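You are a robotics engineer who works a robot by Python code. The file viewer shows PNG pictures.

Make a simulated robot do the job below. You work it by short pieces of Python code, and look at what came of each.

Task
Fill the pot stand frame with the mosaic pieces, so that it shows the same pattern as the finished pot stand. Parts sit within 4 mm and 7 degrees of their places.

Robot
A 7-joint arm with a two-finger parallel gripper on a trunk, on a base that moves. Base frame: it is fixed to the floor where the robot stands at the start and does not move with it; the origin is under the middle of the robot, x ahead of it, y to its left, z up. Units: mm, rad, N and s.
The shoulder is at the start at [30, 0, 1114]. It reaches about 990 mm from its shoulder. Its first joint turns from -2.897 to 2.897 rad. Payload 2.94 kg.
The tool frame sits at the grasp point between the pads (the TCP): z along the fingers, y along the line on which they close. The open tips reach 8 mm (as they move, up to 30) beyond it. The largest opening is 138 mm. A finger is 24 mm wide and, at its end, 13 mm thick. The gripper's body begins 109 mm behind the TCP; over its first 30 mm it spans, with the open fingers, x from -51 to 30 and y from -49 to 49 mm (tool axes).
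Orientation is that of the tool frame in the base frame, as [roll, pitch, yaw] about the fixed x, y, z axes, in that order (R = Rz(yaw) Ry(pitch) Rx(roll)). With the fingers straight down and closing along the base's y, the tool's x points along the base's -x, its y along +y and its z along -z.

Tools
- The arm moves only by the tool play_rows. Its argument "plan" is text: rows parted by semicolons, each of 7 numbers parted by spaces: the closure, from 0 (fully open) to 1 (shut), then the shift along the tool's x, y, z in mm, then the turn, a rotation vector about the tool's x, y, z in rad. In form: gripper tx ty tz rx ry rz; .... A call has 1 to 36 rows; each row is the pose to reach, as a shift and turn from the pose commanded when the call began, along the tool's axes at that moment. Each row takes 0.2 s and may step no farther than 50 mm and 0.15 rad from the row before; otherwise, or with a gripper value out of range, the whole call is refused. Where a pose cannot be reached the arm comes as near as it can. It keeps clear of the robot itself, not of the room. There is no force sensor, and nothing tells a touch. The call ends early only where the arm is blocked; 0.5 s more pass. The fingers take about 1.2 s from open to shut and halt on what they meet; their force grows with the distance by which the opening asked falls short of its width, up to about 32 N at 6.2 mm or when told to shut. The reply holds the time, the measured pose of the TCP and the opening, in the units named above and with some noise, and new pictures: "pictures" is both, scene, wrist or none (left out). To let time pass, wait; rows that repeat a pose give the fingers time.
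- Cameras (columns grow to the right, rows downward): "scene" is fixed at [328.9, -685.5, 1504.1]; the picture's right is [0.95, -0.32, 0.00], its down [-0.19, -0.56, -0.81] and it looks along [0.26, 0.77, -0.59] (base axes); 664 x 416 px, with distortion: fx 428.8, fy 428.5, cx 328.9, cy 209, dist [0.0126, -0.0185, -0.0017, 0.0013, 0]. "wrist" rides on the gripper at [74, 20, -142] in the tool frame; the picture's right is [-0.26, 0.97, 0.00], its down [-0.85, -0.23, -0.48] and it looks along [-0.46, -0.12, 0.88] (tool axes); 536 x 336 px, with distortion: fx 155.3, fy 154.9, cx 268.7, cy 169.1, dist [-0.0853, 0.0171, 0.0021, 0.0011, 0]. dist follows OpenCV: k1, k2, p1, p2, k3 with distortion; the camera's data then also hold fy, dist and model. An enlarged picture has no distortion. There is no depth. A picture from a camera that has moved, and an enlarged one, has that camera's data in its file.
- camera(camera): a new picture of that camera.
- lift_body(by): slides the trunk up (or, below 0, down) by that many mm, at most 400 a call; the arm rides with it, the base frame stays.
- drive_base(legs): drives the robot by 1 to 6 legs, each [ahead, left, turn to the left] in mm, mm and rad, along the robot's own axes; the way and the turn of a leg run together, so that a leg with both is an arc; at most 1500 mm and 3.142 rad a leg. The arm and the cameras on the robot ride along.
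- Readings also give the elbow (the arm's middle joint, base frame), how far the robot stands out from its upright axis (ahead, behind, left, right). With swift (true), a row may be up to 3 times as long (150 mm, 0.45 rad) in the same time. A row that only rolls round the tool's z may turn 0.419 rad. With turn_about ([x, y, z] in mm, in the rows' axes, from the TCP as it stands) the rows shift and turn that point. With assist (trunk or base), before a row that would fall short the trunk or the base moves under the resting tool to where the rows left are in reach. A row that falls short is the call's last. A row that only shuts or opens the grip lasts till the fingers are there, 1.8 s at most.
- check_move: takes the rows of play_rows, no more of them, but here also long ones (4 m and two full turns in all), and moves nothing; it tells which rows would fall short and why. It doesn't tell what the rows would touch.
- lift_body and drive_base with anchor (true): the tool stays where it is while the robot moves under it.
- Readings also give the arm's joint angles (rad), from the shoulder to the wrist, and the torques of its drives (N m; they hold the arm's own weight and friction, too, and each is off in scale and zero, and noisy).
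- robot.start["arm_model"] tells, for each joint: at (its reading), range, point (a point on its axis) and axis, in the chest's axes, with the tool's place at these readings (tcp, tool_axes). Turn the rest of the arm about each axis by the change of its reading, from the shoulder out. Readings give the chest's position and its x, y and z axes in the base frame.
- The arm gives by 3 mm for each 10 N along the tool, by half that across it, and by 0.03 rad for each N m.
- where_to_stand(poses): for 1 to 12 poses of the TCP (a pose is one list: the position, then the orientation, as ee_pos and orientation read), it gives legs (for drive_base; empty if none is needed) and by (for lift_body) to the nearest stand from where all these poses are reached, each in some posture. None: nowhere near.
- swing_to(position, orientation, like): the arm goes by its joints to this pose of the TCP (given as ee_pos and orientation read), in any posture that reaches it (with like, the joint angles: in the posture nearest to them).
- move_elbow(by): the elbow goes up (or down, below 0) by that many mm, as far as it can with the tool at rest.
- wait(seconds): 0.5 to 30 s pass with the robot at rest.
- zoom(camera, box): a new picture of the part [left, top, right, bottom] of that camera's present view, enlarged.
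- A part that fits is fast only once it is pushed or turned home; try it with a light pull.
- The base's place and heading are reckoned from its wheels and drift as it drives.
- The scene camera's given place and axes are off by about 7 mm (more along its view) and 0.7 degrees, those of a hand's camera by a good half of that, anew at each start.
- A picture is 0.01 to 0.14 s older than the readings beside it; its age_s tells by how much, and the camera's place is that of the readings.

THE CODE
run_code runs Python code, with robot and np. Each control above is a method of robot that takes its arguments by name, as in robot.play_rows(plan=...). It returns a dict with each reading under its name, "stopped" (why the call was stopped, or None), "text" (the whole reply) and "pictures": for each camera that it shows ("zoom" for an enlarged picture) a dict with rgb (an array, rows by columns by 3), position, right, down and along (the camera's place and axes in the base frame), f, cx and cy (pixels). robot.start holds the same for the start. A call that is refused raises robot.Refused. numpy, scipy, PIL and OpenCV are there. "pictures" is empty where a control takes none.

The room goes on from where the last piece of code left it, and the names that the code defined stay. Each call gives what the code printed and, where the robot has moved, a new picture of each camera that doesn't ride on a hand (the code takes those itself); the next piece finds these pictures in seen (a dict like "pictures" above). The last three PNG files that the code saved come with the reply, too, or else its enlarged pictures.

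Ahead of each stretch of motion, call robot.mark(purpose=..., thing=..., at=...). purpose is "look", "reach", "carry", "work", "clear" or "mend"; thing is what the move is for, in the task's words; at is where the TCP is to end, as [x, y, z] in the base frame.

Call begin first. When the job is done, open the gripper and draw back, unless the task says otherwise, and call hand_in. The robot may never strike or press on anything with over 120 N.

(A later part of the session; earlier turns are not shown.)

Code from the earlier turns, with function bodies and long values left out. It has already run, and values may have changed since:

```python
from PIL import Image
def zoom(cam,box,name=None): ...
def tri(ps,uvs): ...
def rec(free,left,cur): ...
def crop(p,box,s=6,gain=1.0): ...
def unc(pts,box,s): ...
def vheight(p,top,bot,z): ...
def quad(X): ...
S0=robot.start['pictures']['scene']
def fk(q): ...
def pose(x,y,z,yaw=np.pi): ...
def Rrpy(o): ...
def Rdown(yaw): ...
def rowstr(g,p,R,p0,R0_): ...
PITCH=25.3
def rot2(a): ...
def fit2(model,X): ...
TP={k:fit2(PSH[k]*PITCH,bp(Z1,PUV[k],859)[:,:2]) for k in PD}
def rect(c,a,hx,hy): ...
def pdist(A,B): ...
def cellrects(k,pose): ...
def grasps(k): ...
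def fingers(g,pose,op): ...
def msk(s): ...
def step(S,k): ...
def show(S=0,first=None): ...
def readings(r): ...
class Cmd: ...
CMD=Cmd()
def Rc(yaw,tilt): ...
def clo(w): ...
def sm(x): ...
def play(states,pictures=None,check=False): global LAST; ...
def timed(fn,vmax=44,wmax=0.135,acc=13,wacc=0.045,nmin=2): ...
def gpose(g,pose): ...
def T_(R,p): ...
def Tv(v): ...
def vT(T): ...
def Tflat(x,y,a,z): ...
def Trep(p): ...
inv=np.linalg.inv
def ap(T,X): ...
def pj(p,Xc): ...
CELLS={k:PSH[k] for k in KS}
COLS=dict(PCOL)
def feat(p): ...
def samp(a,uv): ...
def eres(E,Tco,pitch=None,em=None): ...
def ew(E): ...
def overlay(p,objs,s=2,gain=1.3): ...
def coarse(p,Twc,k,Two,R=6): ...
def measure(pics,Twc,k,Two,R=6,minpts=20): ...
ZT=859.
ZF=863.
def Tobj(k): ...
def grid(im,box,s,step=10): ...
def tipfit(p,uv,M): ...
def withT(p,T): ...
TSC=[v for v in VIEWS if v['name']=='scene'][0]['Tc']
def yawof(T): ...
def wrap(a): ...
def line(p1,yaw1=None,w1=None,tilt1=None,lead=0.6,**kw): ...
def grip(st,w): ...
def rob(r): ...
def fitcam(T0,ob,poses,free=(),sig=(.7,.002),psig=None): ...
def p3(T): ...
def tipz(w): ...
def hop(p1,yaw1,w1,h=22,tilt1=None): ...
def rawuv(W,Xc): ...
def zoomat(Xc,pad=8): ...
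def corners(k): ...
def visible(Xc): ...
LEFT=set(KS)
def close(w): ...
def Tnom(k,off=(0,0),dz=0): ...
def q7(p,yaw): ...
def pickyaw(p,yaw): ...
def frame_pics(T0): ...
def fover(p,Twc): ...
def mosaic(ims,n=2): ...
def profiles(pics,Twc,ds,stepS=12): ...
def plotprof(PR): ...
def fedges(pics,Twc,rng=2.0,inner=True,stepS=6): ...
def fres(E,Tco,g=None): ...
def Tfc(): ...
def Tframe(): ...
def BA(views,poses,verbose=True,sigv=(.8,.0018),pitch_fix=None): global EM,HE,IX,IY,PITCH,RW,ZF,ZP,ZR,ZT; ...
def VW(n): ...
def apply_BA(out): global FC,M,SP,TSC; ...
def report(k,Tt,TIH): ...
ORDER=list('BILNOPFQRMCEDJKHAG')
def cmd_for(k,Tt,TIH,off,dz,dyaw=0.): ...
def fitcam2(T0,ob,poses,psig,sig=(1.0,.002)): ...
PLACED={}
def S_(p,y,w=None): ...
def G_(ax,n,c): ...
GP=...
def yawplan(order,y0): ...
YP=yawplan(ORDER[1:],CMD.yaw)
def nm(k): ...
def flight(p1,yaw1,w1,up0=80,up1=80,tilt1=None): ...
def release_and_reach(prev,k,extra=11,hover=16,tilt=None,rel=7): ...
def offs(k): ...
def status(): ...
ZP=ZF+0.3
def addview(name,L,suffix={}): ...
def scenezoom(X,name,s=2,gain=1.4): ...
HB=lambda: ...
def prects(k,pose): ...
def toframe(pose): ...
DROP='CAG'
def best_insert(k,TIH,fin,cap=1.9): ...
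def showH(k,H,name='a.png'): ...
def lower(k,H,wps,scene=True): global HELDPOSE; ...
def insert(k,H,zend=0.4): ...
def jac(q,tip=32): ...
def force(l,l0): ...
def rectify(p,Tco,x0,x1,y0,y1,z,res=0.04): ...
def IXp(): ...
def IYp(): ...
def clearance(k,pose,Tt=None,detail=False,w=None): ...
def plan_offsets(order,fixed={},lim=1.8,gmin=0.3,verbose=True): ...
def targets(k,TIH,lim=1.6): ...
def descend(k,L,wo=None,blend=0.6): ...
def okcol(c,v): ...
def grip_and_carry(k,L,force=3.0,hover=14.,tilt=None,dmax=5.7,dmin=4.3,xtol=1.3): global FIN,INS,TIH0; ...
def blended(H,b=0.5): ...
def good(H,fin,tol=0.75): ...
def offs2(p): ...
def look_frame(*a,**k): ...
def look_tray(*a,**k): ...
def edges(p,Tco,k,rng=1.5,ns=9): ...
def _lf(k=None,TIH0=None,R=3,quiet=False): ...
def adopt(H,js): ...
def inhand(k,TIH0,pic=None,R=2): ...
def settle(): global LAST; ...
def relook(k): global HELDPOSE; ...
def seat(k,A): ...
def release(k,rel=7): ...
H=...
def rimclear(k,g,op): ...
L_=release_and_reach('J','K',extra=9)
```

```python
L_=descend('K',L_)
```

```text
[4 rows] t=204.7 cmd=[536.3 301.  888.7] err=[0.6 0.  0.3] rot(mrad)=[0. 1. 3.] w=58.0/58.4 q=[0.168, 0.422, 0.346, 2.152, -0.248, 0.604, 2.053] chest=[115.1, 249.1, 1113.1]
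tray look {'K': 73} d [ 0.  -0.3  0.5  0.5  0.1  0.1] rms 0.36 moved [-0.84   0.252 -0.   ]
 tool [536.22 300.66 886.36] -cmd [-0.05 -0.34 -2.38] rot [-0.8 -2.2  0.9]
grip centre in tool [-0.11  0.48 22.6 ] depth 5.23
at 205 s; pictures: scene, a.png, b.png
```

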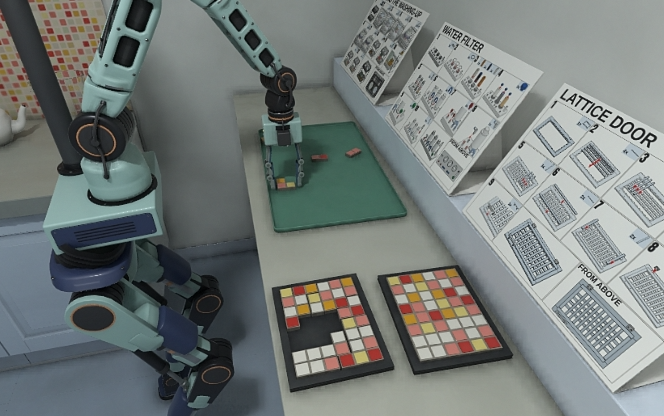

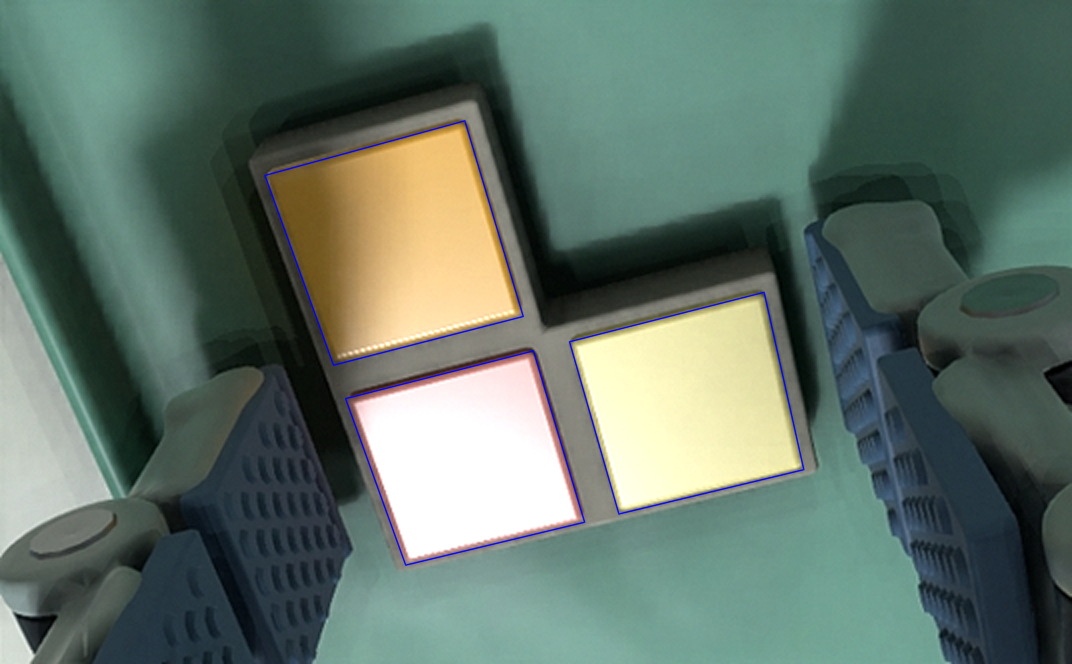

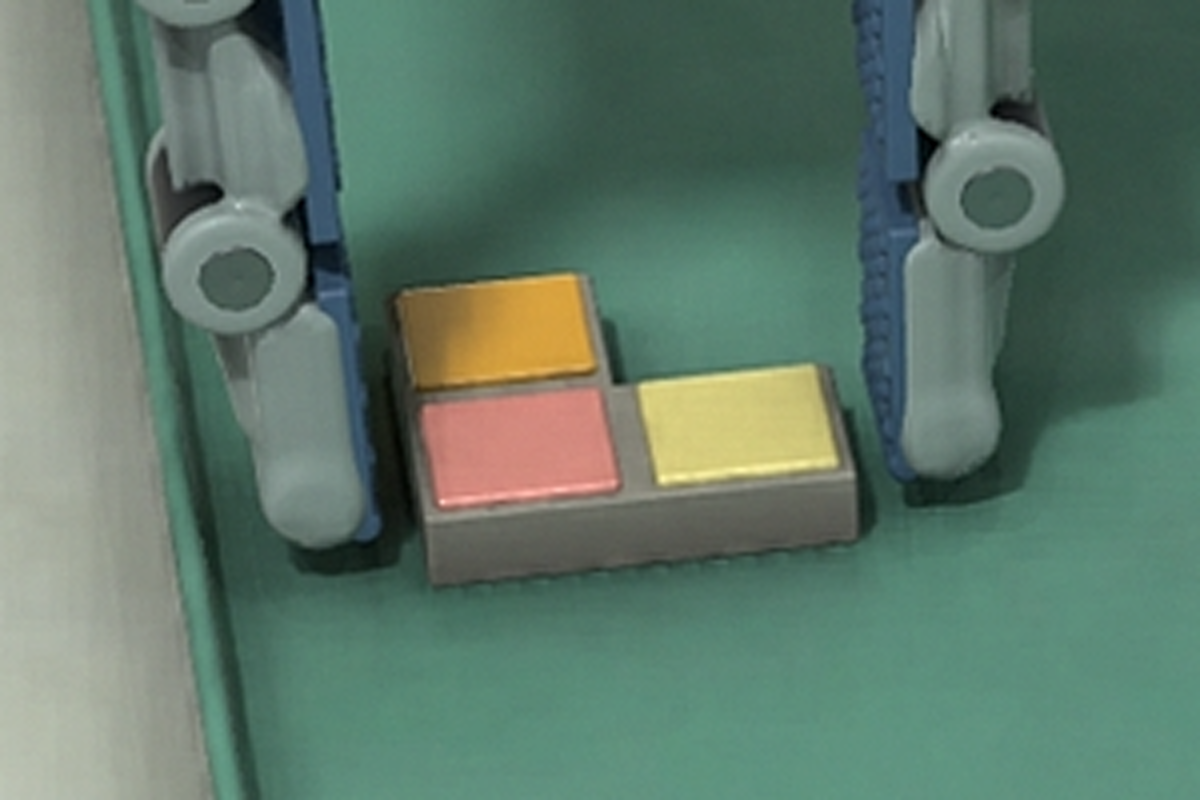

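```python
ORDER=list(ORDER[:-4])+list('KAHG') if not isinstance(ORDER,str) else ORDER[:-4]+'KAHG'
DROP='CAHG'
print(ORDER)
_targets=targets
OVR={}
def targets(k,TIH,lim=1.6):
    if k in OVR:
        fin,ins=[np.array(v,float) for v in OVR[k]]
        T=Tnom(k,ins);print('insert',ins,clearance(k,p3(T),None if k in DROP else T@inv(TIH),True));return fin,ins
    return _targets(k,TIH,lim)
OVR['K']=((-0.3,-0.4),(7.5,0.45))
H=grip_and_carry('K',L_,hover=14.5)
```

```text
['B', 'I', 'L', 'N', 'O', 'P', 'F', 'Q', 'R', 'M', 'C', 'E', 'D', 'J', 'K', 'A', 'H', 'G']
[1 rows] t=205.5 cmd=[536.3 301.  888.7] err=[0.5 0.  0.4] rot(mrad)=[0. 1. 3.] w=49.8/46.4 q=[0.168, 0.422, 0.346, 2.152, -0.248, 0.604, 2.053] chest=[115.1, 249.1, 1113.1]
tray look {'K': 78} d [ 0.  -0.3  0.5  0.4 -0.4 -0.2] rms 0.42 moved [-0.639 -0.019  0.002]
 tool [535.98 300.63 886.45] -cmd [-0.3  -0.37 -2.29] rot [-1.  -1.2  0.9]
gripped: centre [-0.11  0.16 22.68] depth 5.15 width 49.8
insert [7.5  0.45] {'P': 1.46, 'fP': 3.62, 'fR': 0.38, 'J': 1.5}
[18 rows] t=209.5 cmd=[ 447.7 -218.2  906.1] err=[-0.4 -0.8  0.1] rot(mrad)=[ 1. -2. -4.] w=49.8/46.4 q=[1.089, 0.705, 0.131, 1.531, -0.106, 0.913, 0.735] chest=[115.1, 249.0, 1112.8]
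frame look {'#': 69, 'S': 176, 'I': 93, 'L': 99, 'N': 104, 'O': 72, 'P': 38, 'F': 89, 'Q': 71, 'R': 36, 'M': 99, 'C': 108, 'E': 67, 'D': 108, 'J': 73} d [ 0.3 -1.3  1.1 -0.5 -2.1 -0.2] rms 0.44 moved {}
 tool [ 447.03 -218.87  905.73] -cmd [-0.65 -0.63 -0.41] rot [-2.2 -2.2 -3.3]
in hand 100 change [ 0.02 -0.05 -0.01  0.42 -3.98  1.98] rms 0.5 yaw 0.5 c [-0.13  0.11 22.7 ]
piece vs place [ 6.13  0.36 15.15] rot mrad [-5.1 -1.4 -1.3]
at 210 s; pictures: scene, a.png
```

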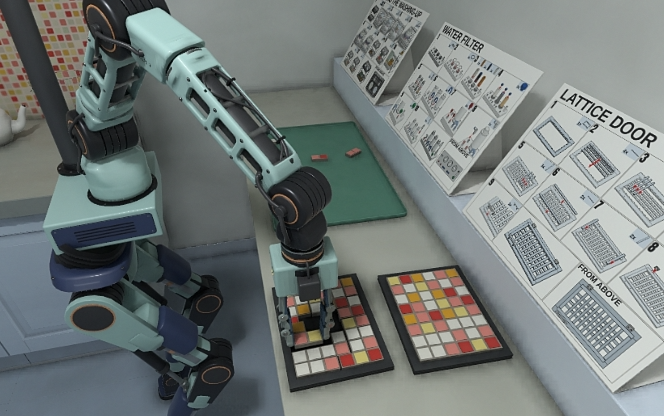

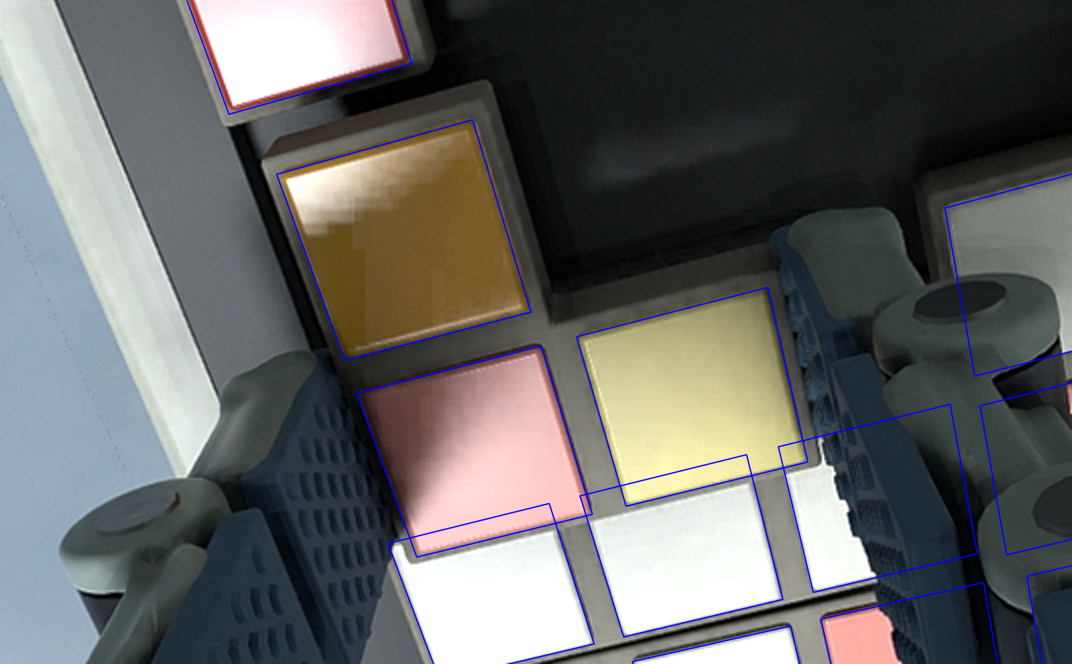

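```python
H=lower('K',blended(H,0.4),[((7,0.45),11.0),((7.3,0.45),6.0),((8.5,0.45),1.6)],scene=True);print(H['mv'])
```

```text
[3 rows] t=210.4 cmd=[ 449.5 -218.3  893.1] err=[-1.2 -1.3 -0.8] rot(mrad)=[ 1. -2. -5.] w=49.8/46.4 q=[1.082, 0.73, 0.127, 1.531, -0.106, 0.887, 0.738] chest=[115.2, 249.0, 1112.8]
frame look {'#': 66, 'S': 176, 'L': 95, 'N': 103, 'O': 72, 'P': 67, 'F': 97, 'Q': 72, 'R': 25, 'M': 100, 'C': 107, 'E': 60, 'D': 108, 'J': 72} d [ 1.   0.1  0.2 -0.2 -1.3 -0. ] rms 0.43 moved {'P': [-0.02, -0.14, 11.62]}
 tool [ 449.06 -218.79  891.31] -cmd [-0.46 -0.46 -1.74] rot [-0.1 -1.1 -4.9]
in hand 101 change [ 0.04 -0.05 -0.03  0.51 -3.39  2.37] rms 0.44 yaw 0.1 c [-0.15  0.11 22.71]
piece vs place [8.11 0.64 0.73] rot mrad [-2.5 -0.2 -1.2]
asked [8.5  0.45] 1.6 got [8.11 0.64 0.43] gaps {'P': 1.62, 'fP': 3.86, 'fR': -0.31, 'J': 1.3} torque [-0.04, -18.51, 1.0, -6.27]
{'#': array([-0.00344699,  0.00448279, -0.16174075]), 'L': array([ 0.01040979, -0.03878101, -2.48763028]), 'N': array([ 0.01769471, -0.04802837, -4.11846115]), 'O': array([-0.04598918, -0.21255064, -0.03907074]), 'P': array([-0.02083373, -0.14049421, 11.62089286]), 'F': array([-0.00249827,  0.01301471,  2.8944358 ]), 'Q': array([-0.14685848, -0.07358192, -0.74976388]), 'R': array([ 0.04294283,  0.03838544, -7.56890355]), 'M': array([-0.1873085 ,  0.04811814, -0.62818289]), 'C': array([-0.1160992 , -0.04424686, -1.99374212]), 'E': array([-0.00918647, -0.08177864, -3.1377305 ]), 'D': array([ 0.0398099 ,  0.02094186, -0.22198067]), 'J': array([ 0.01704871, -0.03187891, -0.86492403])}
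at 210 s; pictures: scene, a.png, b.png
```

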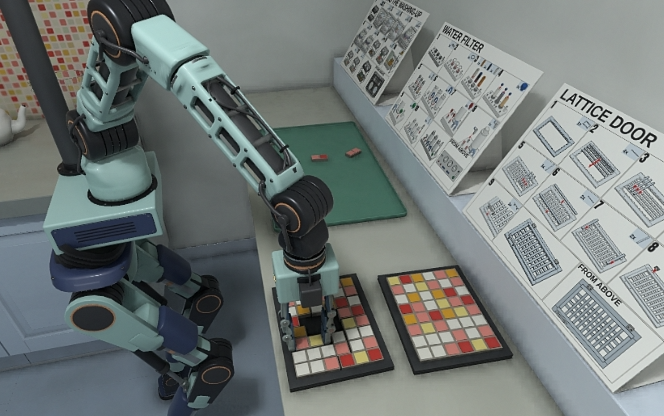

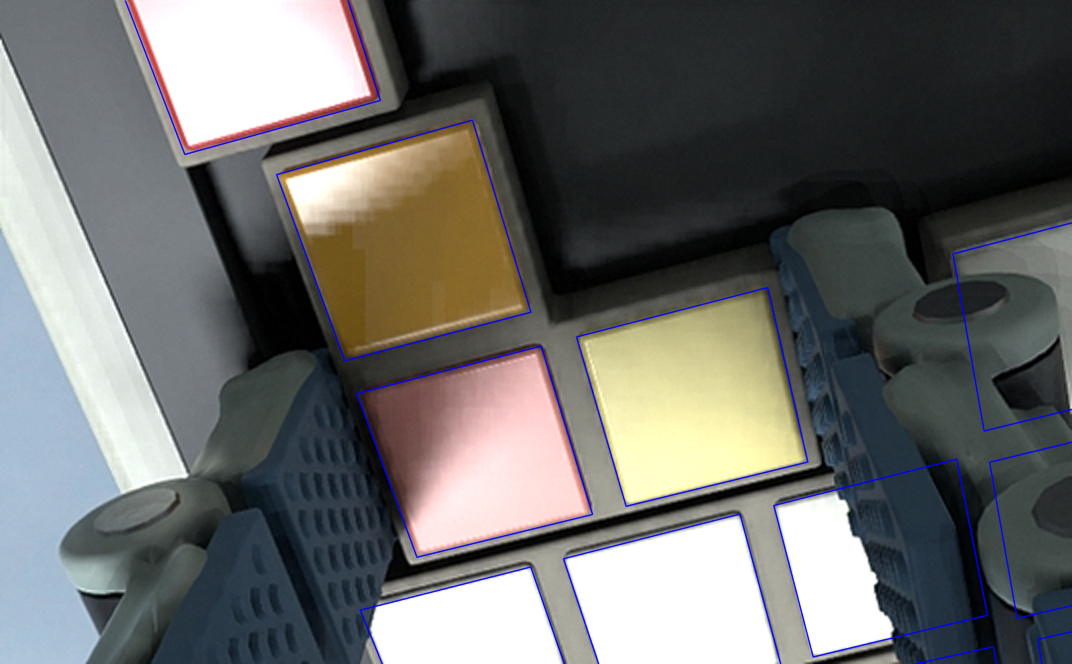

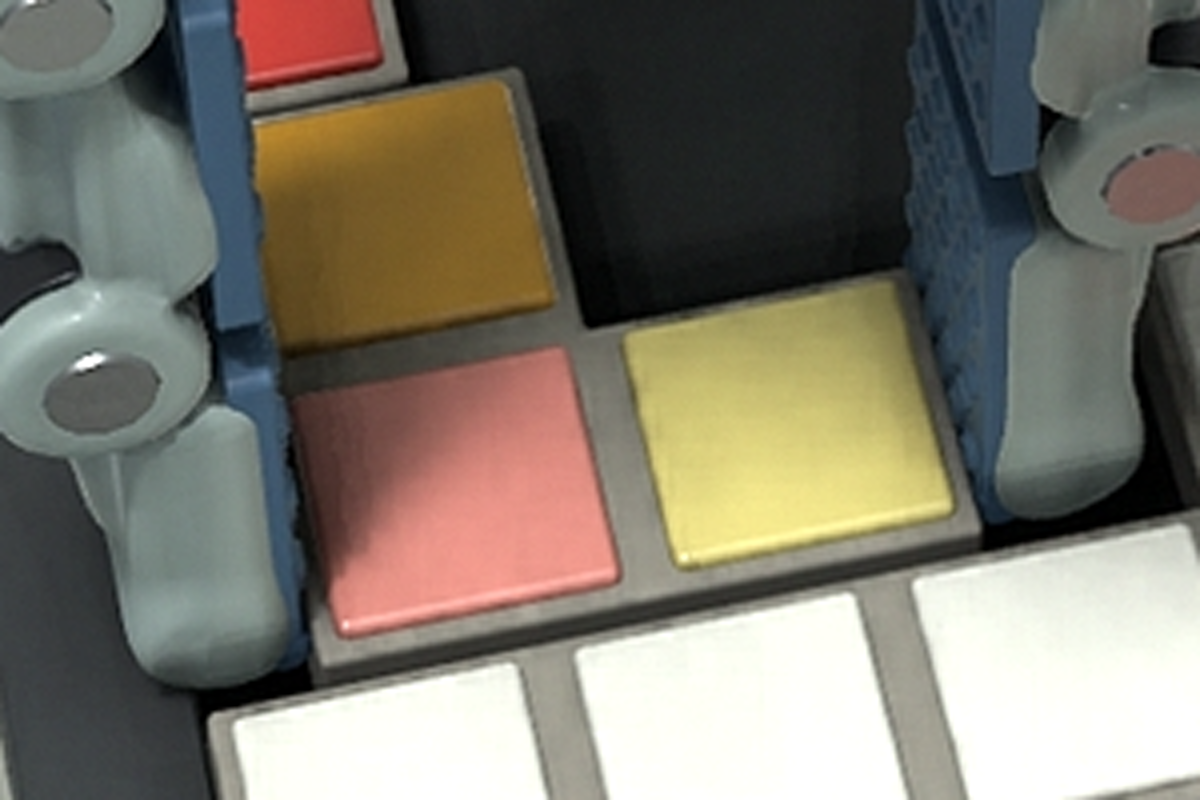

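```python
robot.mark(purpose='work',thing=nm('R'),at=(CMD.p+[5,0,0]).tolist())
st=[S_(*cmd_for('K',H['Tt'],H['TIH'],o,z)) for o,z in [((11.2,0.5),0.8),((13.4,0.5),0.8)]]
play(st);H=relook('K');print({j:v.round(2) for j,v in H['mv'].items() if j in 'RMPQJ'});scenezoom(H['Tt'][:3,3]+[20,0,-22],'b.png');None
```

```text
[2 rows] t=211.1 cmd=[ 454.8 -218.9  893.4] err=[1.4 1.5 3.2] rot(mrad)=[ 1. -2. -6.] w=49.8/46.4 q=[1.072, 0.733, 0.126, 1.515, -0.106, 0.897, 0.747] chest=[115.2, 249.1, 1112.8]
frame look {'#': 69, 'S': 177, 'I': 90, 'L': 97, 'N': 104, 'O': 72, 'P': 67, 'F': 97, 'Q': 56, 'M': 99, 'C': 107, 'E': 63, 'D': 108, 'J': 72} d [-0.5 -0.8 -0.4 -3.4 -1.5  1. ] rms 0.42 moved {'P': [0.04, -0.31, 1.81]}
 tool [ 455.11 -218.9   893.8 ] -cmd [0.33 0.04 0.38] rot [-1.8 -1.9 -6.3]
in hand 101 change [ 0.03 -0.05 -0.03  0.83 -3.68  2.01] rms 0.48 yaw 0.5 c [-0.14  0.11 22.71]
piece vs place [14.17  1.04  3.21] rot mrad [-4.5 -1.5 -1.8]
now [14.17  1.04  2.91] gaps {'P': 2.0, 'fR': -6.35, 'J': 0.88} torque [-0.29, -17.81, 0.77, -6.43]
{'P': array([ 0.04, -0.31,  1.81]), 'Q': array([-0.08, -0.05,  0.12]), 'M': array([-0.13,  0.04,  0.28]), 'J': array([ 0.03, -0.05, -0.72])}
at 211 s; pictures: scene, a.png, b.png
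```

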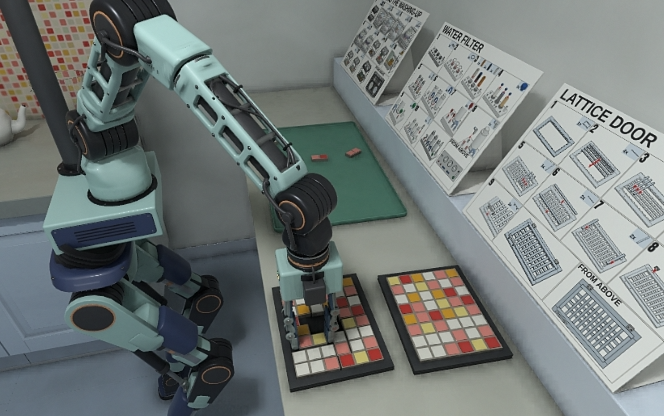

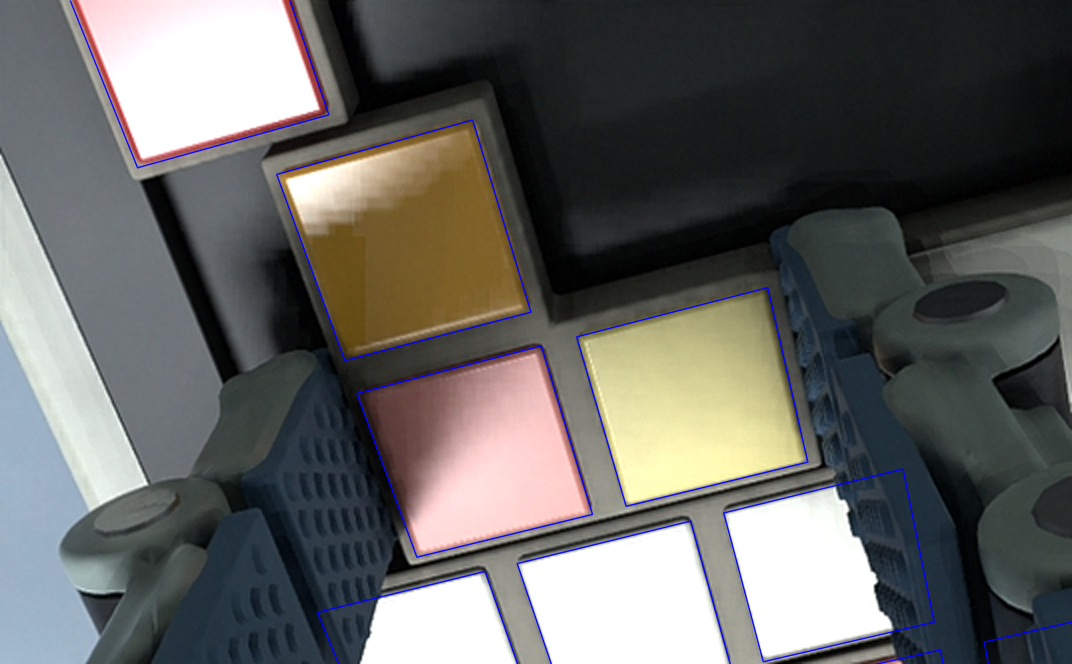

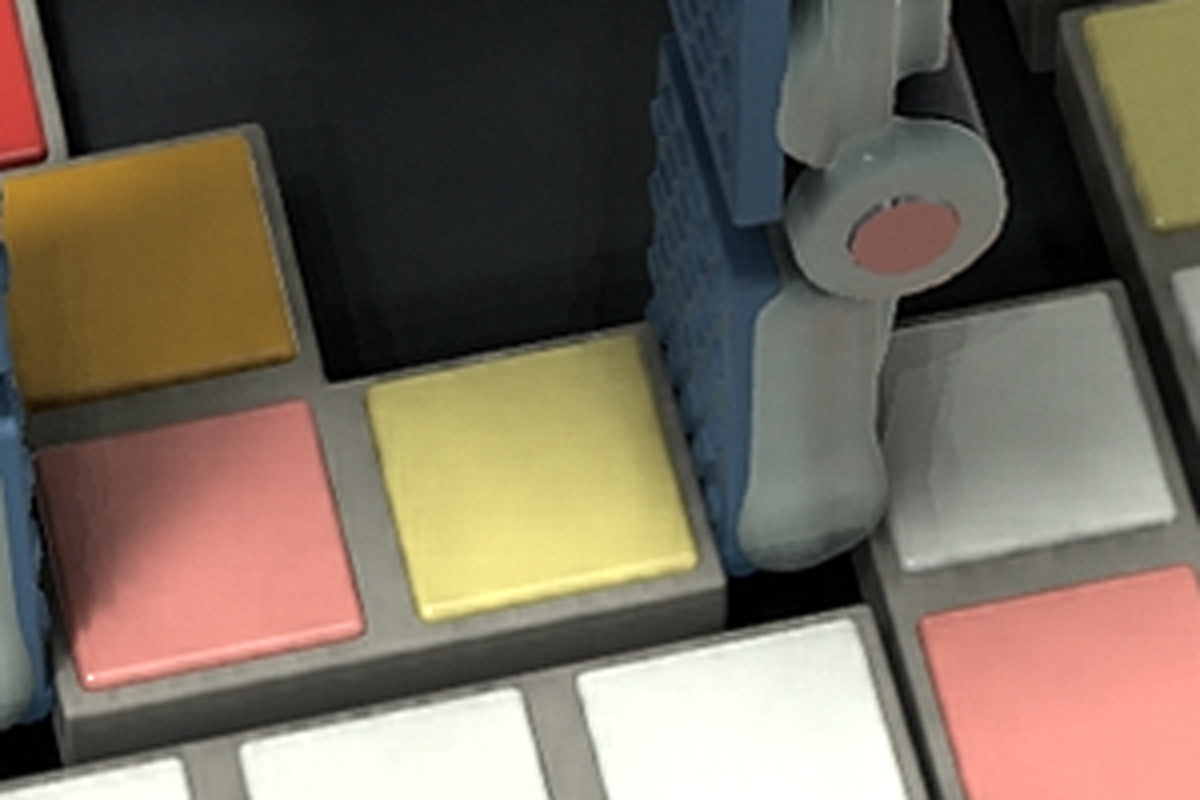

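```python
def scene_meas(js,ref=None,R=3,verbose=True):
    ref=[j for j in PLACED if j not in js] if ref is None else ref
    T=TSC.copy();poses={j:Tflat(*PLACED[j],ZP) for j in list(js)+list(ref)};base=dict(poses);PP={}
    for j in poses:
        u=rawuv(S0,ap(inv(T)@poses[j],np.r_[CELLS[j].mean(0)*PITCH,0]))[0]
        PP[j]=zoom('scene',[int(u[0]-55),int(u[1]-34),int(u[0]+55),int(u[1]+35)])
    for it in range(3):
        ob={}
        for j,p in PP.items():
            E=measure([p],T,j,poses[j],R if it==0 else 0)
            if len(E)>10: ob[j]=E
        T,fr,d,rms=fitcam2(TSC,ob,base,{j:(3.0 if j in js else 0.2) for j in ob},sig=(3.,.006));poses.update(fr)
    mv={j:np.r_[(ap(fr[j],np.r_[CELLS[j].mean(0)*PITCH,0])-ap(base[j],np.r_[CELLS[j].mean(0)*PITCH,0]))[0,:2],np.degrees(wrap(yawof(fr[j])-yawof(base[j])))].round(2).tolist() for j in fr}
    if verbose: print({j:len(E) for j,E in ob.items()},'d',(d*[1,1,1,1e3,1e3,1e3]).round(1),round(rms,2),mv)
    return dict(T=T,fr=fr,PP=PP,mv=mv,ob=ob)
Sm=scene_meas('R',ref='MQNPFCLB')
Image.fromarray(overlay(Sm['PP']['R'],[(j,inv(Sm['T'])@Sm['fr'][j]) for j in Sm['fr']],2,1.3)).save('a.png')
```

```text
{'R': 63, 'M': 108, 'Q': 108, 'N': 107, 'P': 104, 'F': 104, 'C': 104, 'B': 64} d [ 0.1 -1.5  0.8 -1.8 -0.3 -0.5] 0.27 {'R': [0.91, -0.09, -1.08], 'M': [-0.13, -0.02, -0.03], 'Q': [0.03, -0.01, -0.03], 'N': [0.11, -0.05, -0.05], 'P': [-0.01, 0.05, 0.07], 'F': [0.03, 0.11, 0.2], 'C': [-0.03, -0.11, -0.07], 'B': [-0.01, 0.02, 0.06]}
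at 211 s; pictures: a.png
```

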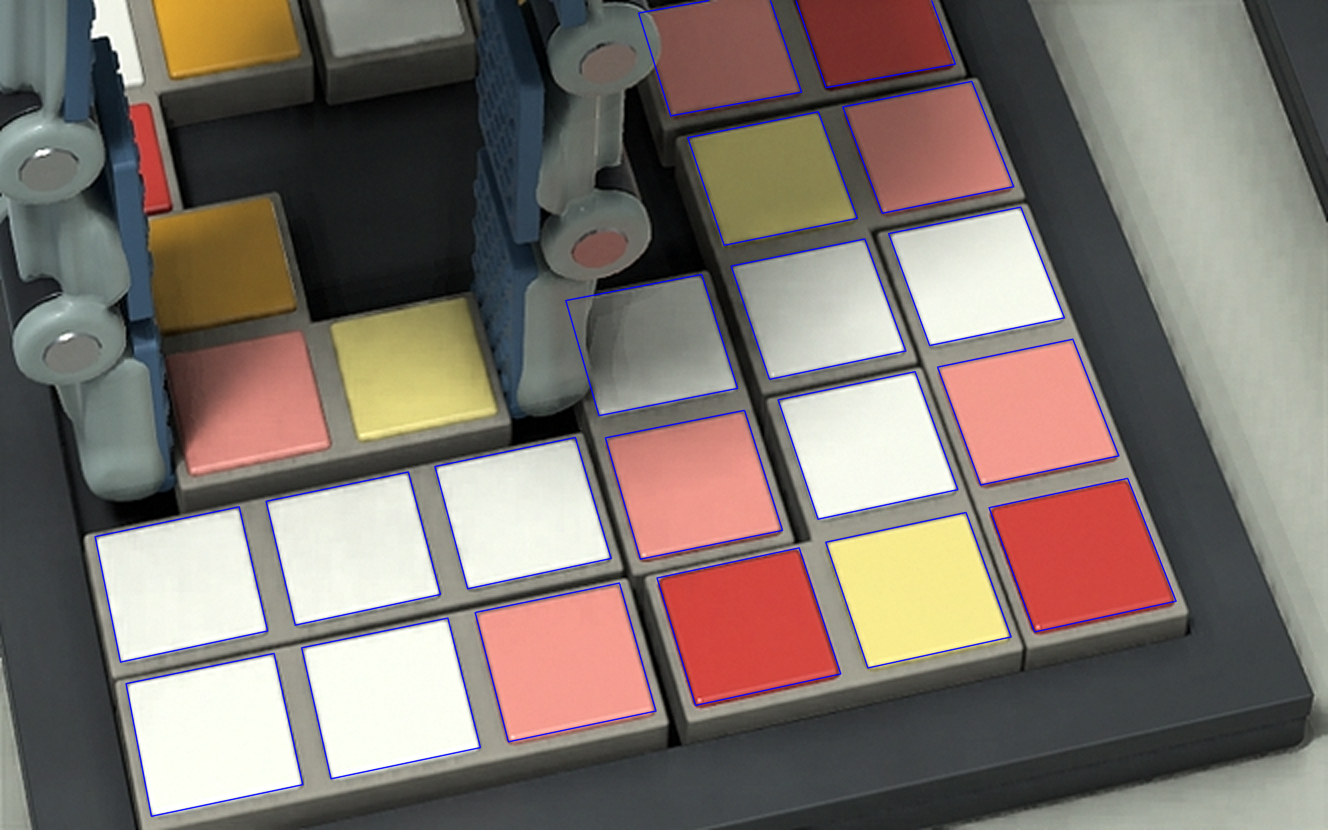

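```python
PLACED['R']=p3(Sm['fr']['R'])
H=lower('K',H,[((14.0,0.7),1.7),((7,0.3),2.6),((2,0.0),2.9),((0.5,-0.1),2.9)],scene=True);print({j:v.round(2) for j,v in H['mv'].items() if j in 'RMPQJ#'})
```

```text
[4 rows] t=212.2 cmd=[ 441.1 -218.9  893.4] err=[ 0.4 -0.7  2.1] rot(mrad)=[-1. -2.  1.] w=49.8/46.4 q=[1.096, 0.716, 0.126, 1.55, -0.105, 0.881, 0.716] chest=[115.1, 249.1, 1112.8]
frame look {'#': 63, 'L': 93, 'N': 101, 'O': 72, 'P': 61, 'F': 85, 'Q': 84, 'R': 47, 'M': 96, 'C': 105, 'E': 59, 'D': 108, 'J': 79} d [-0.6 -0.8 -0.2 -1.7 -1.1  0.1] rms 0.43 moved {'P': [-0.02, -0.38, 2.98], 'R': [0.33, -0.05, -1.79]}
 tool [ 440.74 -219.04  893.6 ] -cmd [-0.32 -0.18  0.19] rot [-1.4 -2.8  1.4]
in hand 101 change [ 0.02 -0.05 -0.02  0.43 -3.87  2.51] rms 0.49 yaw -0.0 c [-0.13  0.11 22.7 ]
piece vs place [-0.16 -0.38  3.01] rot mrad [-4.2 -2.   8.2]
asked [ 0.5 -0.1] 2.9 got [-0.16 -0.38  2.71] gaps {'-x': 0.46, 'P': 0.46, 'fP': 2.72, 'J': 2.3} torque [-0.23, -17.96, 0.68, -6.86]
{'#': array([-0.  ,  0.04, -0.04]), 'P': array([-0.02, -0.38,  2.98]), 'Q': array([-0.  , -0.09,  0.23]), 'R': array([ 0.33, -0.05, -1.79]), 'M': array([-0.14,  0.07, -0.07]), 'J': array([ 0.01, -0.01,  0.38])}
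at 212 s; pictures: scene, a.png, b.png
```

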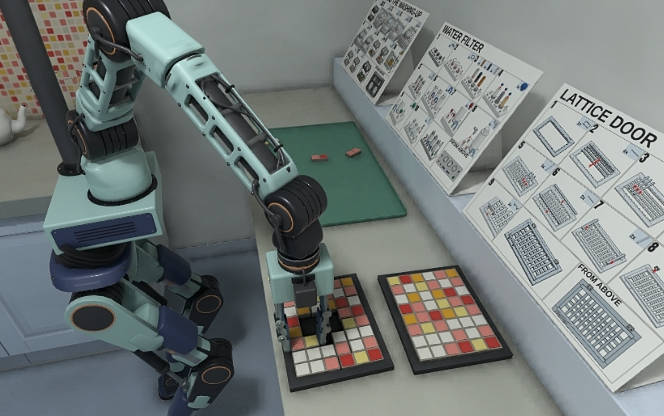

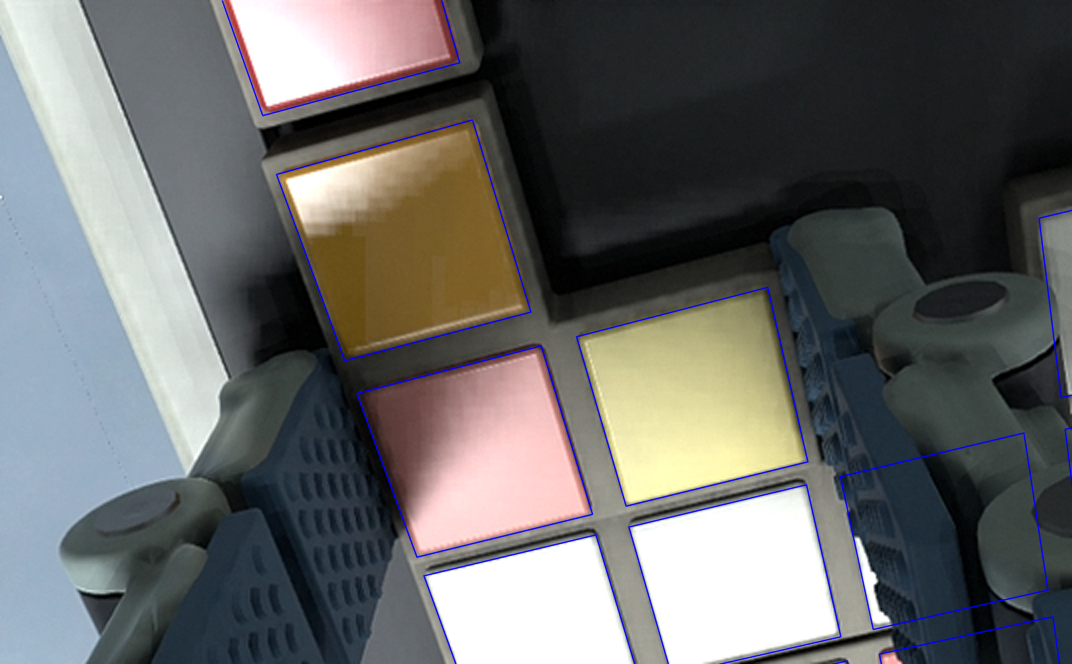

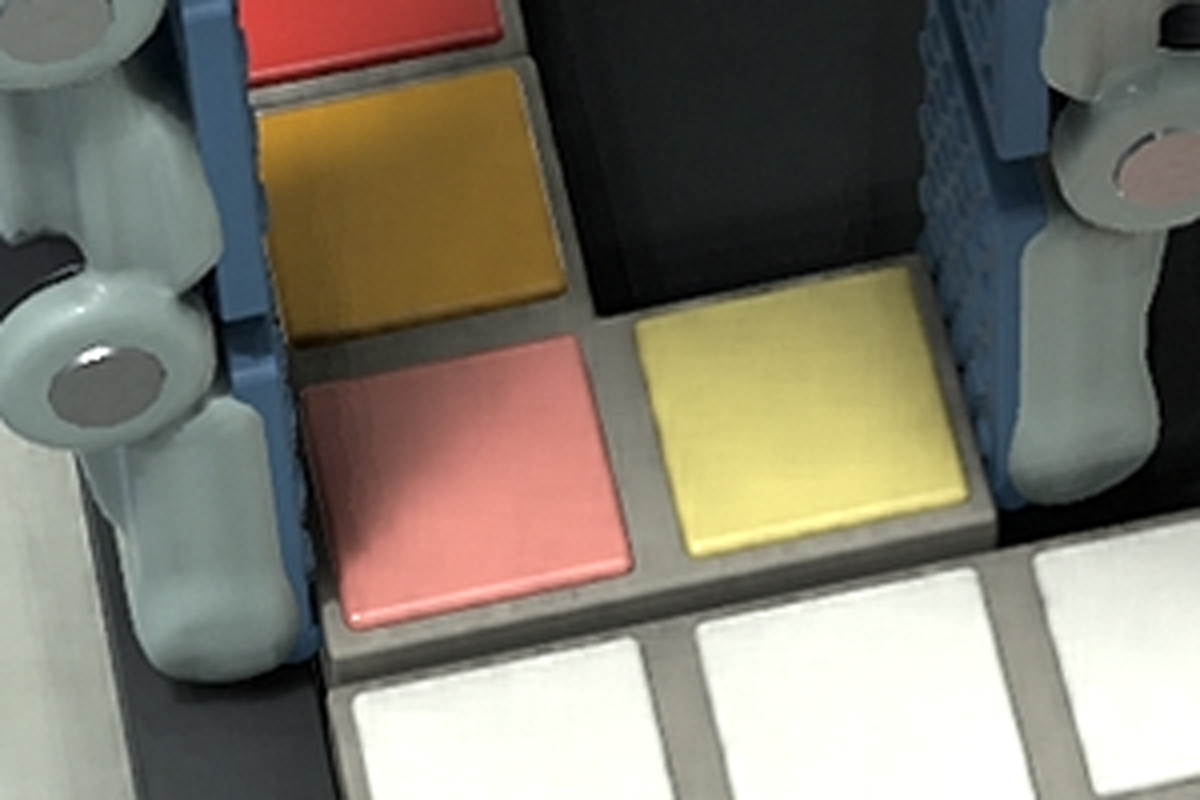

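```python
H=lower('K',H,[((-0.35,-0.3),0.9)],scene=False);print({j:v.round(2) for j,v in H['mv'].items() if j in 'RMPQJ#'})
```

```text
[1 rows] t=212.7 cmd=[ 440.8 -218.8  891.6] err=[-0.9 -0.   0.7] rot(mrad)=[ 1. -4.  4.] w=49.8/46.4 q=[1.094, 0.717, 0.122, 1.555, -0.103, 0.873, 0.723] chest=[115.2, 249.0, 1112.8]
frame look {'#': 62, 'L': 92, 'N': 102, 'O': 72, 'P': 57, 'F': 85, 'Q': 85, 'R': 48, 'M': 100, 'C': 105, 'D': 108, 'J': 82} d [ 0.3 -1.3 -0.6 -3.1 -0.6  0.4] rms 0.44 moved {'P': [-0.01, -0.1, 11.43], 'R': [0.32, -0.14, -2.43]}
 tool [ 440.22 -218.86  891.32] -cmd [-0.61 -0.08 -0.28] rot [-1.7 -3.4  1.1]
in hand 100 change [ 0.02 -0.05 -0.02  0.59 -3.66  2.28] rms 0.47 yaw 0.2 c [-0.14  0.11 22.7 ]
piece vs place [-0.62 -0.23  0.73] rot mrad [-4.2 -2.8 -0.6]
asked [-0.35 -0.3 ] 0.9 got [-0.62 -0.23  0.43] gaps {'-x': 0.21, 'P': 0.76, 'fP': 3.04, 'J': 2.18} torque [0.83, -18.31, 0.78, -6.08]
{'#': array([-0.01,  0.04, -0.01]), 'P': array([-0.01, -0.1 , 11.43]), 'Q': array([-0.01, -0.02, -0.16]), 'R': array([ 0.32, -0.14, -2.43]), 'M': array([-0.16,  0.05, -0.11]), 'J': array([ 0.04, -0.04,  1.21])}
at 213 s; pictures: scene, a.png
```

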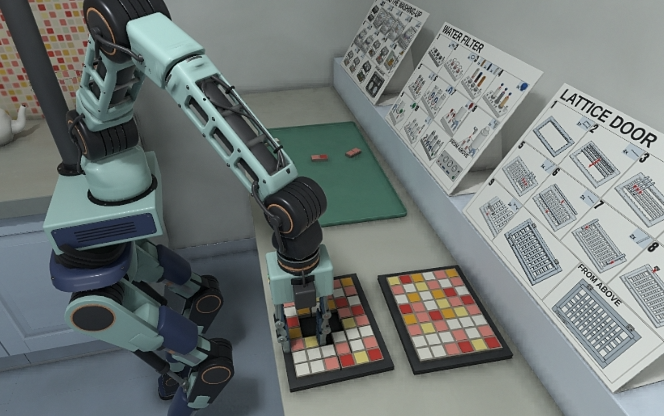

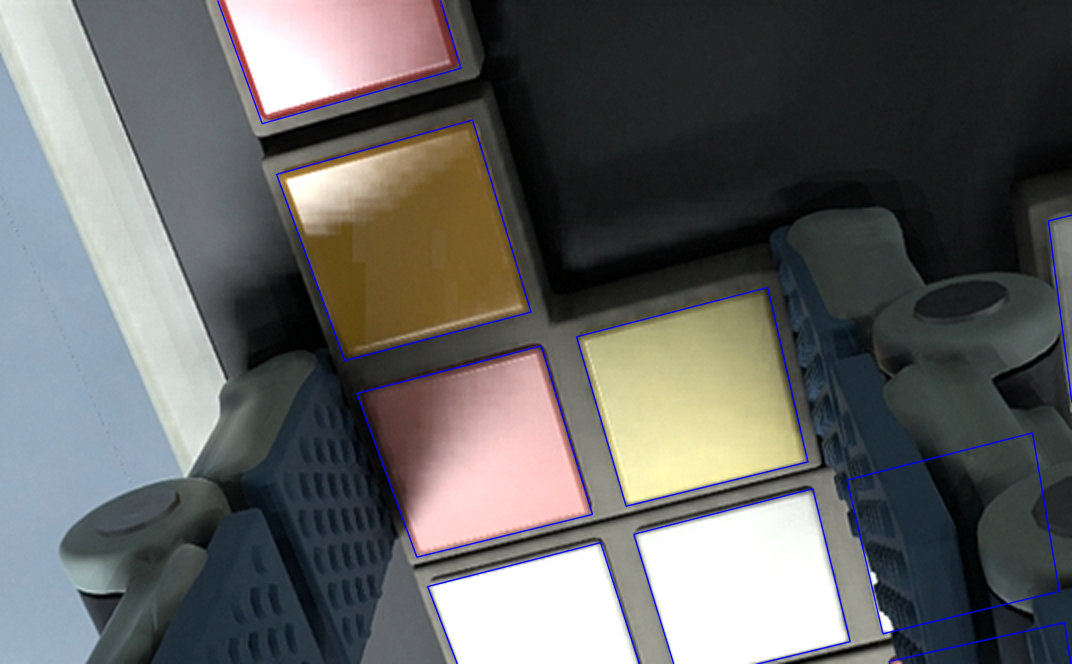

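```python
adopt(H,'R')
GP['H']=G_(1,1,[PITCH/2,0])
for o in ('AHG','AGH'):
    yp=yawplan(list(o),CMD.yaw);print(o,{k:np.degrees(v).round(0).tolist() for k,v in yp.items()})
print(rimclear('A',GP['A'],GP['A']['w']+11),np.degrees(CMD.yaw))
for k in 'AHG': print(k,gpose(GP[k],TP[k]),gpose(GP[k],p3(Tnom(k))))
```

```text
AHG {'A': [188.0, -5.0], 'H': [169.0, 265.0], 'G': [206.0, 265.0]}
AGH {'A': [188.0, -5.0], 'G': [206.0, 265.0], 'H': [169.0, 265.0]}
21.93487594161097 84.83815893714892
A (array([571.27462003, 572.89927299]), np.float64(0.1441701418757495)) (array([ 480.45026748, -174.33759938]), np.float64(3.0529609339762493))
H (array([672.6194881 , 419.62702208]), np.float64(2.948170855131391)) (array([ 479.58131004, -212.17595671]), np.float64(4.623757260771146))
G (array([783.12549202, 417.40541583]), np.float64(3.6027162056603594)) (array([ 456.72038381, -184.86465971]), np.float64(4.623757260771146))
at 213 s; pictures: none, as the robot has not moved
```

```python
YP.update(yawplan(list('AHG'),CMD.yaw))
L_=release_and_reach('K','A',extra=11)
```

```text
[1 rows] t=213.3 cmd=[ 440.8 -218.8  891.6] err=[-1.2 -0.1  0.7] rot(mrad)=[ 1. -4.  4.] w=56.2/56.4 q=[1.096, 0.717, 0.124, 1.555, -0.103, 0.873, 0.721] chest=[115.1, 249.1, 1112.8]
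released K shift [ 0.07 -0.02 -1.16]
placed {'B': [-0.21, 0.58, -0.05], 'I': [-0.09, 0.62, -0.09], 'L': [0.39, -0.31, -0.07], 'N': [0.35, -0.54, 0.1], 'O': [0.83, -0.58, -0.41], 'P': [-0.64, -0.01, 0.0], 'F': [-0.58, 0.0, -0.66], 'Q': [0.95, -0.58, 0.08], 'R': [-0.03, -1.23, -0.63], 'M': [0.71, -0.67, 0.26], 'C': [-0.69, -0.29, -0.74], 'E': [0.65, 0.45, -0.14], 'D': [0.19, 0.56, -0.08], 'J': [-0.16, 0.97, -0.33], 'K': [-0.58, -0.26, -0.1]}
[24 rows] t=218.7 cmd=[570.3 574.  909.3] err=[-0.5  1.9 -0.9] rot(mrad)=[2. 2. 2.] w=35.4/35.2 q=[-0.187, 0.759, 0.677, 1.62, -0.553, 0.962, 0.906] chest=[115.1, 249.1, 1112.9]
tray look {'A': 108, 'H': 62} d [ 0.5 -0.3  0.4  0.  -3.4 -2. ] rms 0.49 moved [ 0.031 -0.123  0.003]
 tool [570.72 574.15 905.85] -cmd [ 0.45  0.15 -3.46] rot [-0.9  3.3  1.7]
grip centre in tool [[-0.61 -1.33 42.08]]
at 219 s; pictures: scene, a.png
```

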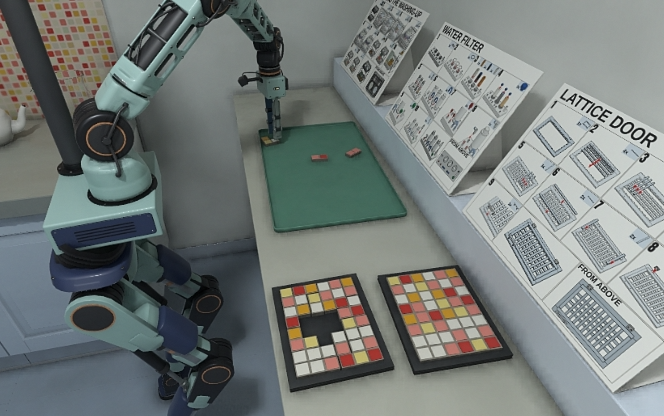

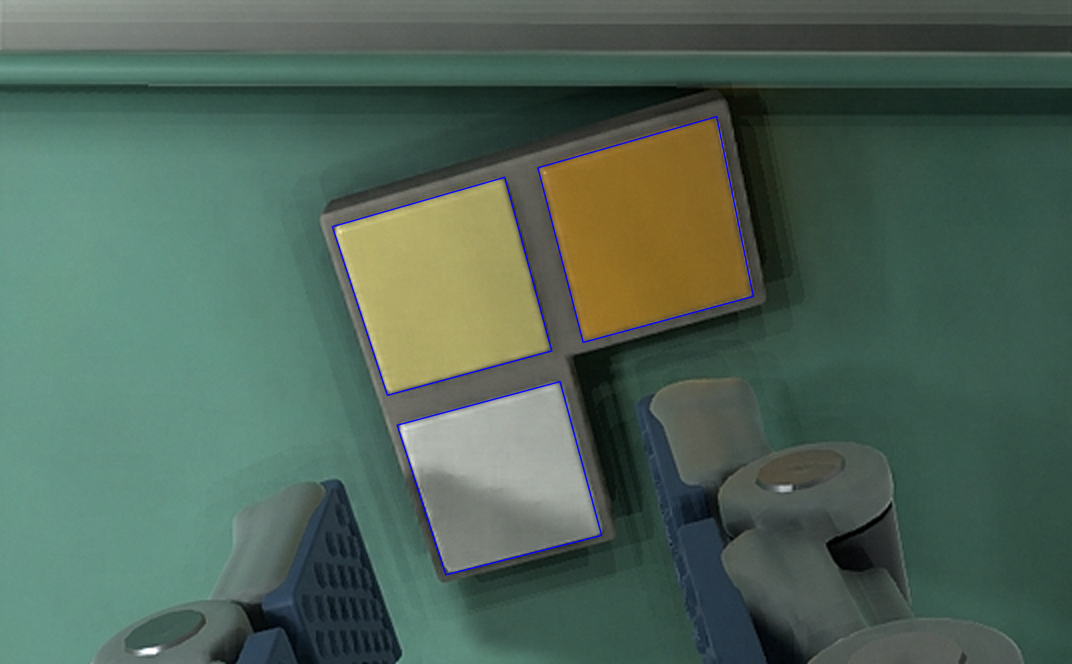

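```python
L_=descend('A',L_,blend=0.45)
```

```text
[4 rows] t=219.8 cmd=[570.8 573.3 889.3] err=[-0.7  0.3  0.5] rot(mrad)=[2. 2. 1.] w=35.4/35.2 q=[-0.187, 0.789, 0.67, 1.632, -0.581, 0.929, 0.923] chest=[115.1, 249.1, 1113.0]
tray look {'A': 107, 'H': 54} d [ 0.6 -0.7  1.2 -0.2 -3.3 -1.9] rms 0.55 moved [-0.579  0.061  0.002]
 tool [570.69 571.88 887.71] -cmd [-0.09 -1.44 -1.59] rot [0.5 2.1 2. ]
grip centre in tool [-0.37  1.07 23.94] depth 3.96
at 220 s; pictures: scene, a.png, b.png
```

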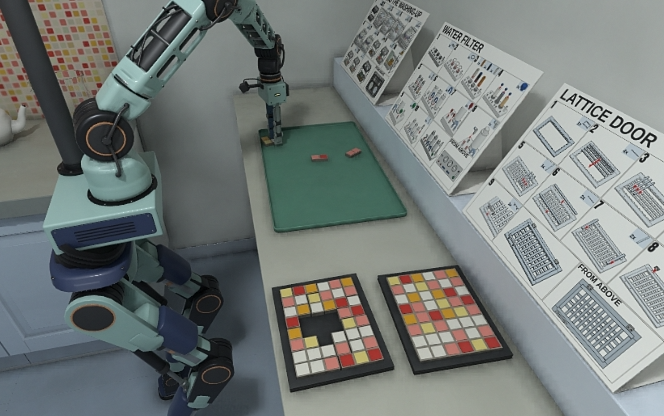

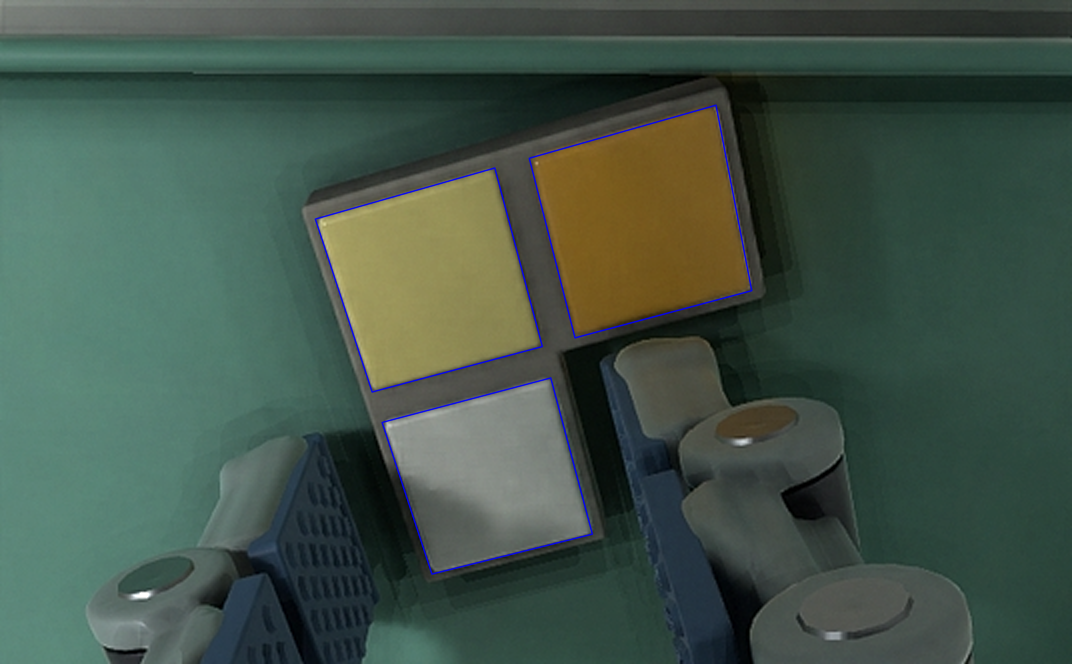

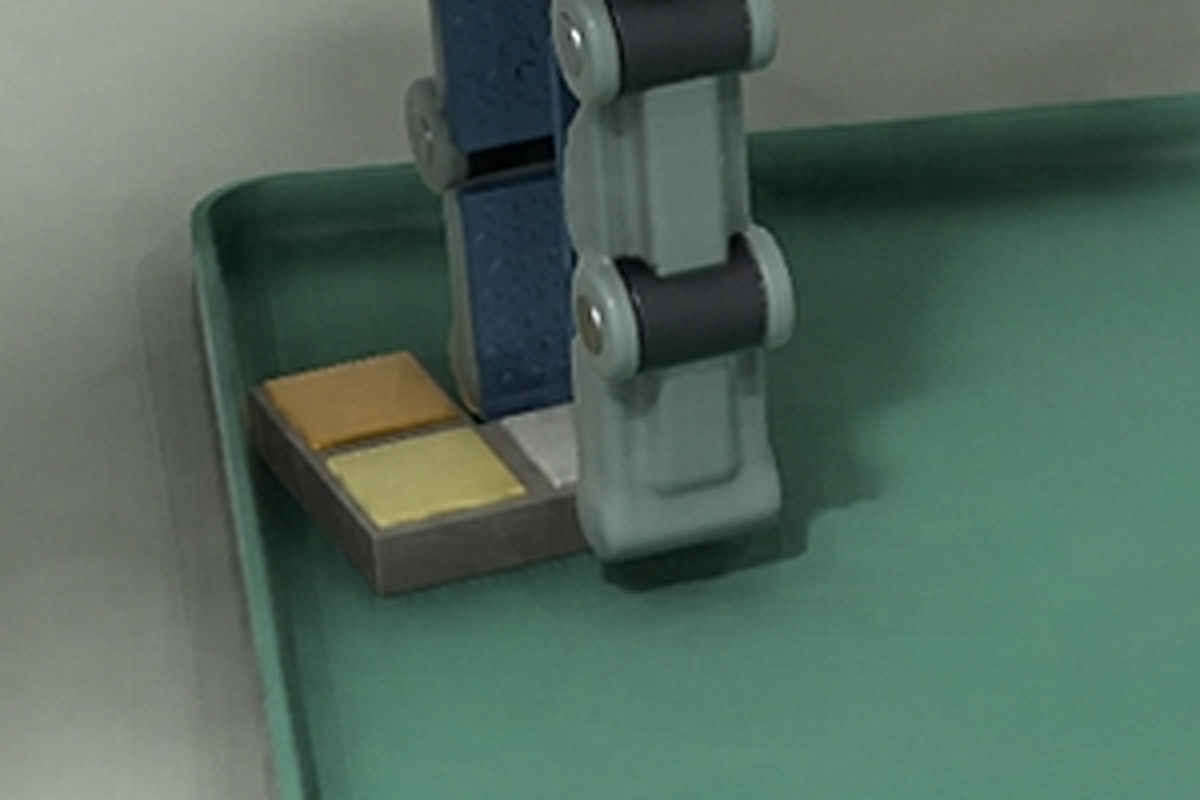

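```python
OVR['A']=((0.9,0.3),(-2.5,-0.9))
H=grip_and_carry('A',L_,hover=14.5)
```

```text
[1 rows] t=220.4 cmd=[570.9 574.  888.5] err=[-0.9 -0.4  1.2] rot(mrad)=[2. 2. 1.] w=29.3/29.2 q=[-0.187, 0.789, 0.67, 1.632, -0.581, 0.929, 0.923] chest=[115.1, 249.1, 1113.0]
[1 rows] t=221.0 cmd=[570.9 574.  888.5] err=[-0.9 -0.4  1.2] rot(mrad)=[2. 2. 1.] w=24.6/21.2 q=[-0.185, 0.791, 0.67, 1.632, -0.581, 0.929, 0.923] chest=[115.1, 249.1, 1113.0]
tray look {'A': 91, 'H': 54} d [ 0.7 -0.8  1.3 -0.4 -3.3 -2. ] rms 0.55 moved [-0.422 -1.126  0.008]
 tool [570.66 572.04 887.59] -cmd [-0.24 -1.95 -0.95] rot [0.9 2.2 2.1]
gripped: centre [ 0.02  0.07 23.83] depth 4.07 width 24.6
insert [-2.5 -0.9] {'I': 3.35, 'L': 1.58, 'O': 1.23, 'R': 1.2, 'C': 2.55, 'J': 2.7}
would fall short: row 27, 28, 29, 30, 31 (row 27: joint 7 at its end (1 is at the shoulder); short by 1.0 mm and 0.175 rad; another posture of the arm reaches the last pose; with assist the robot looks for a place from which the rows are in reach)
at 221 s; pictures: scene, 2097_zoom.png, 2098_zoom.png
```

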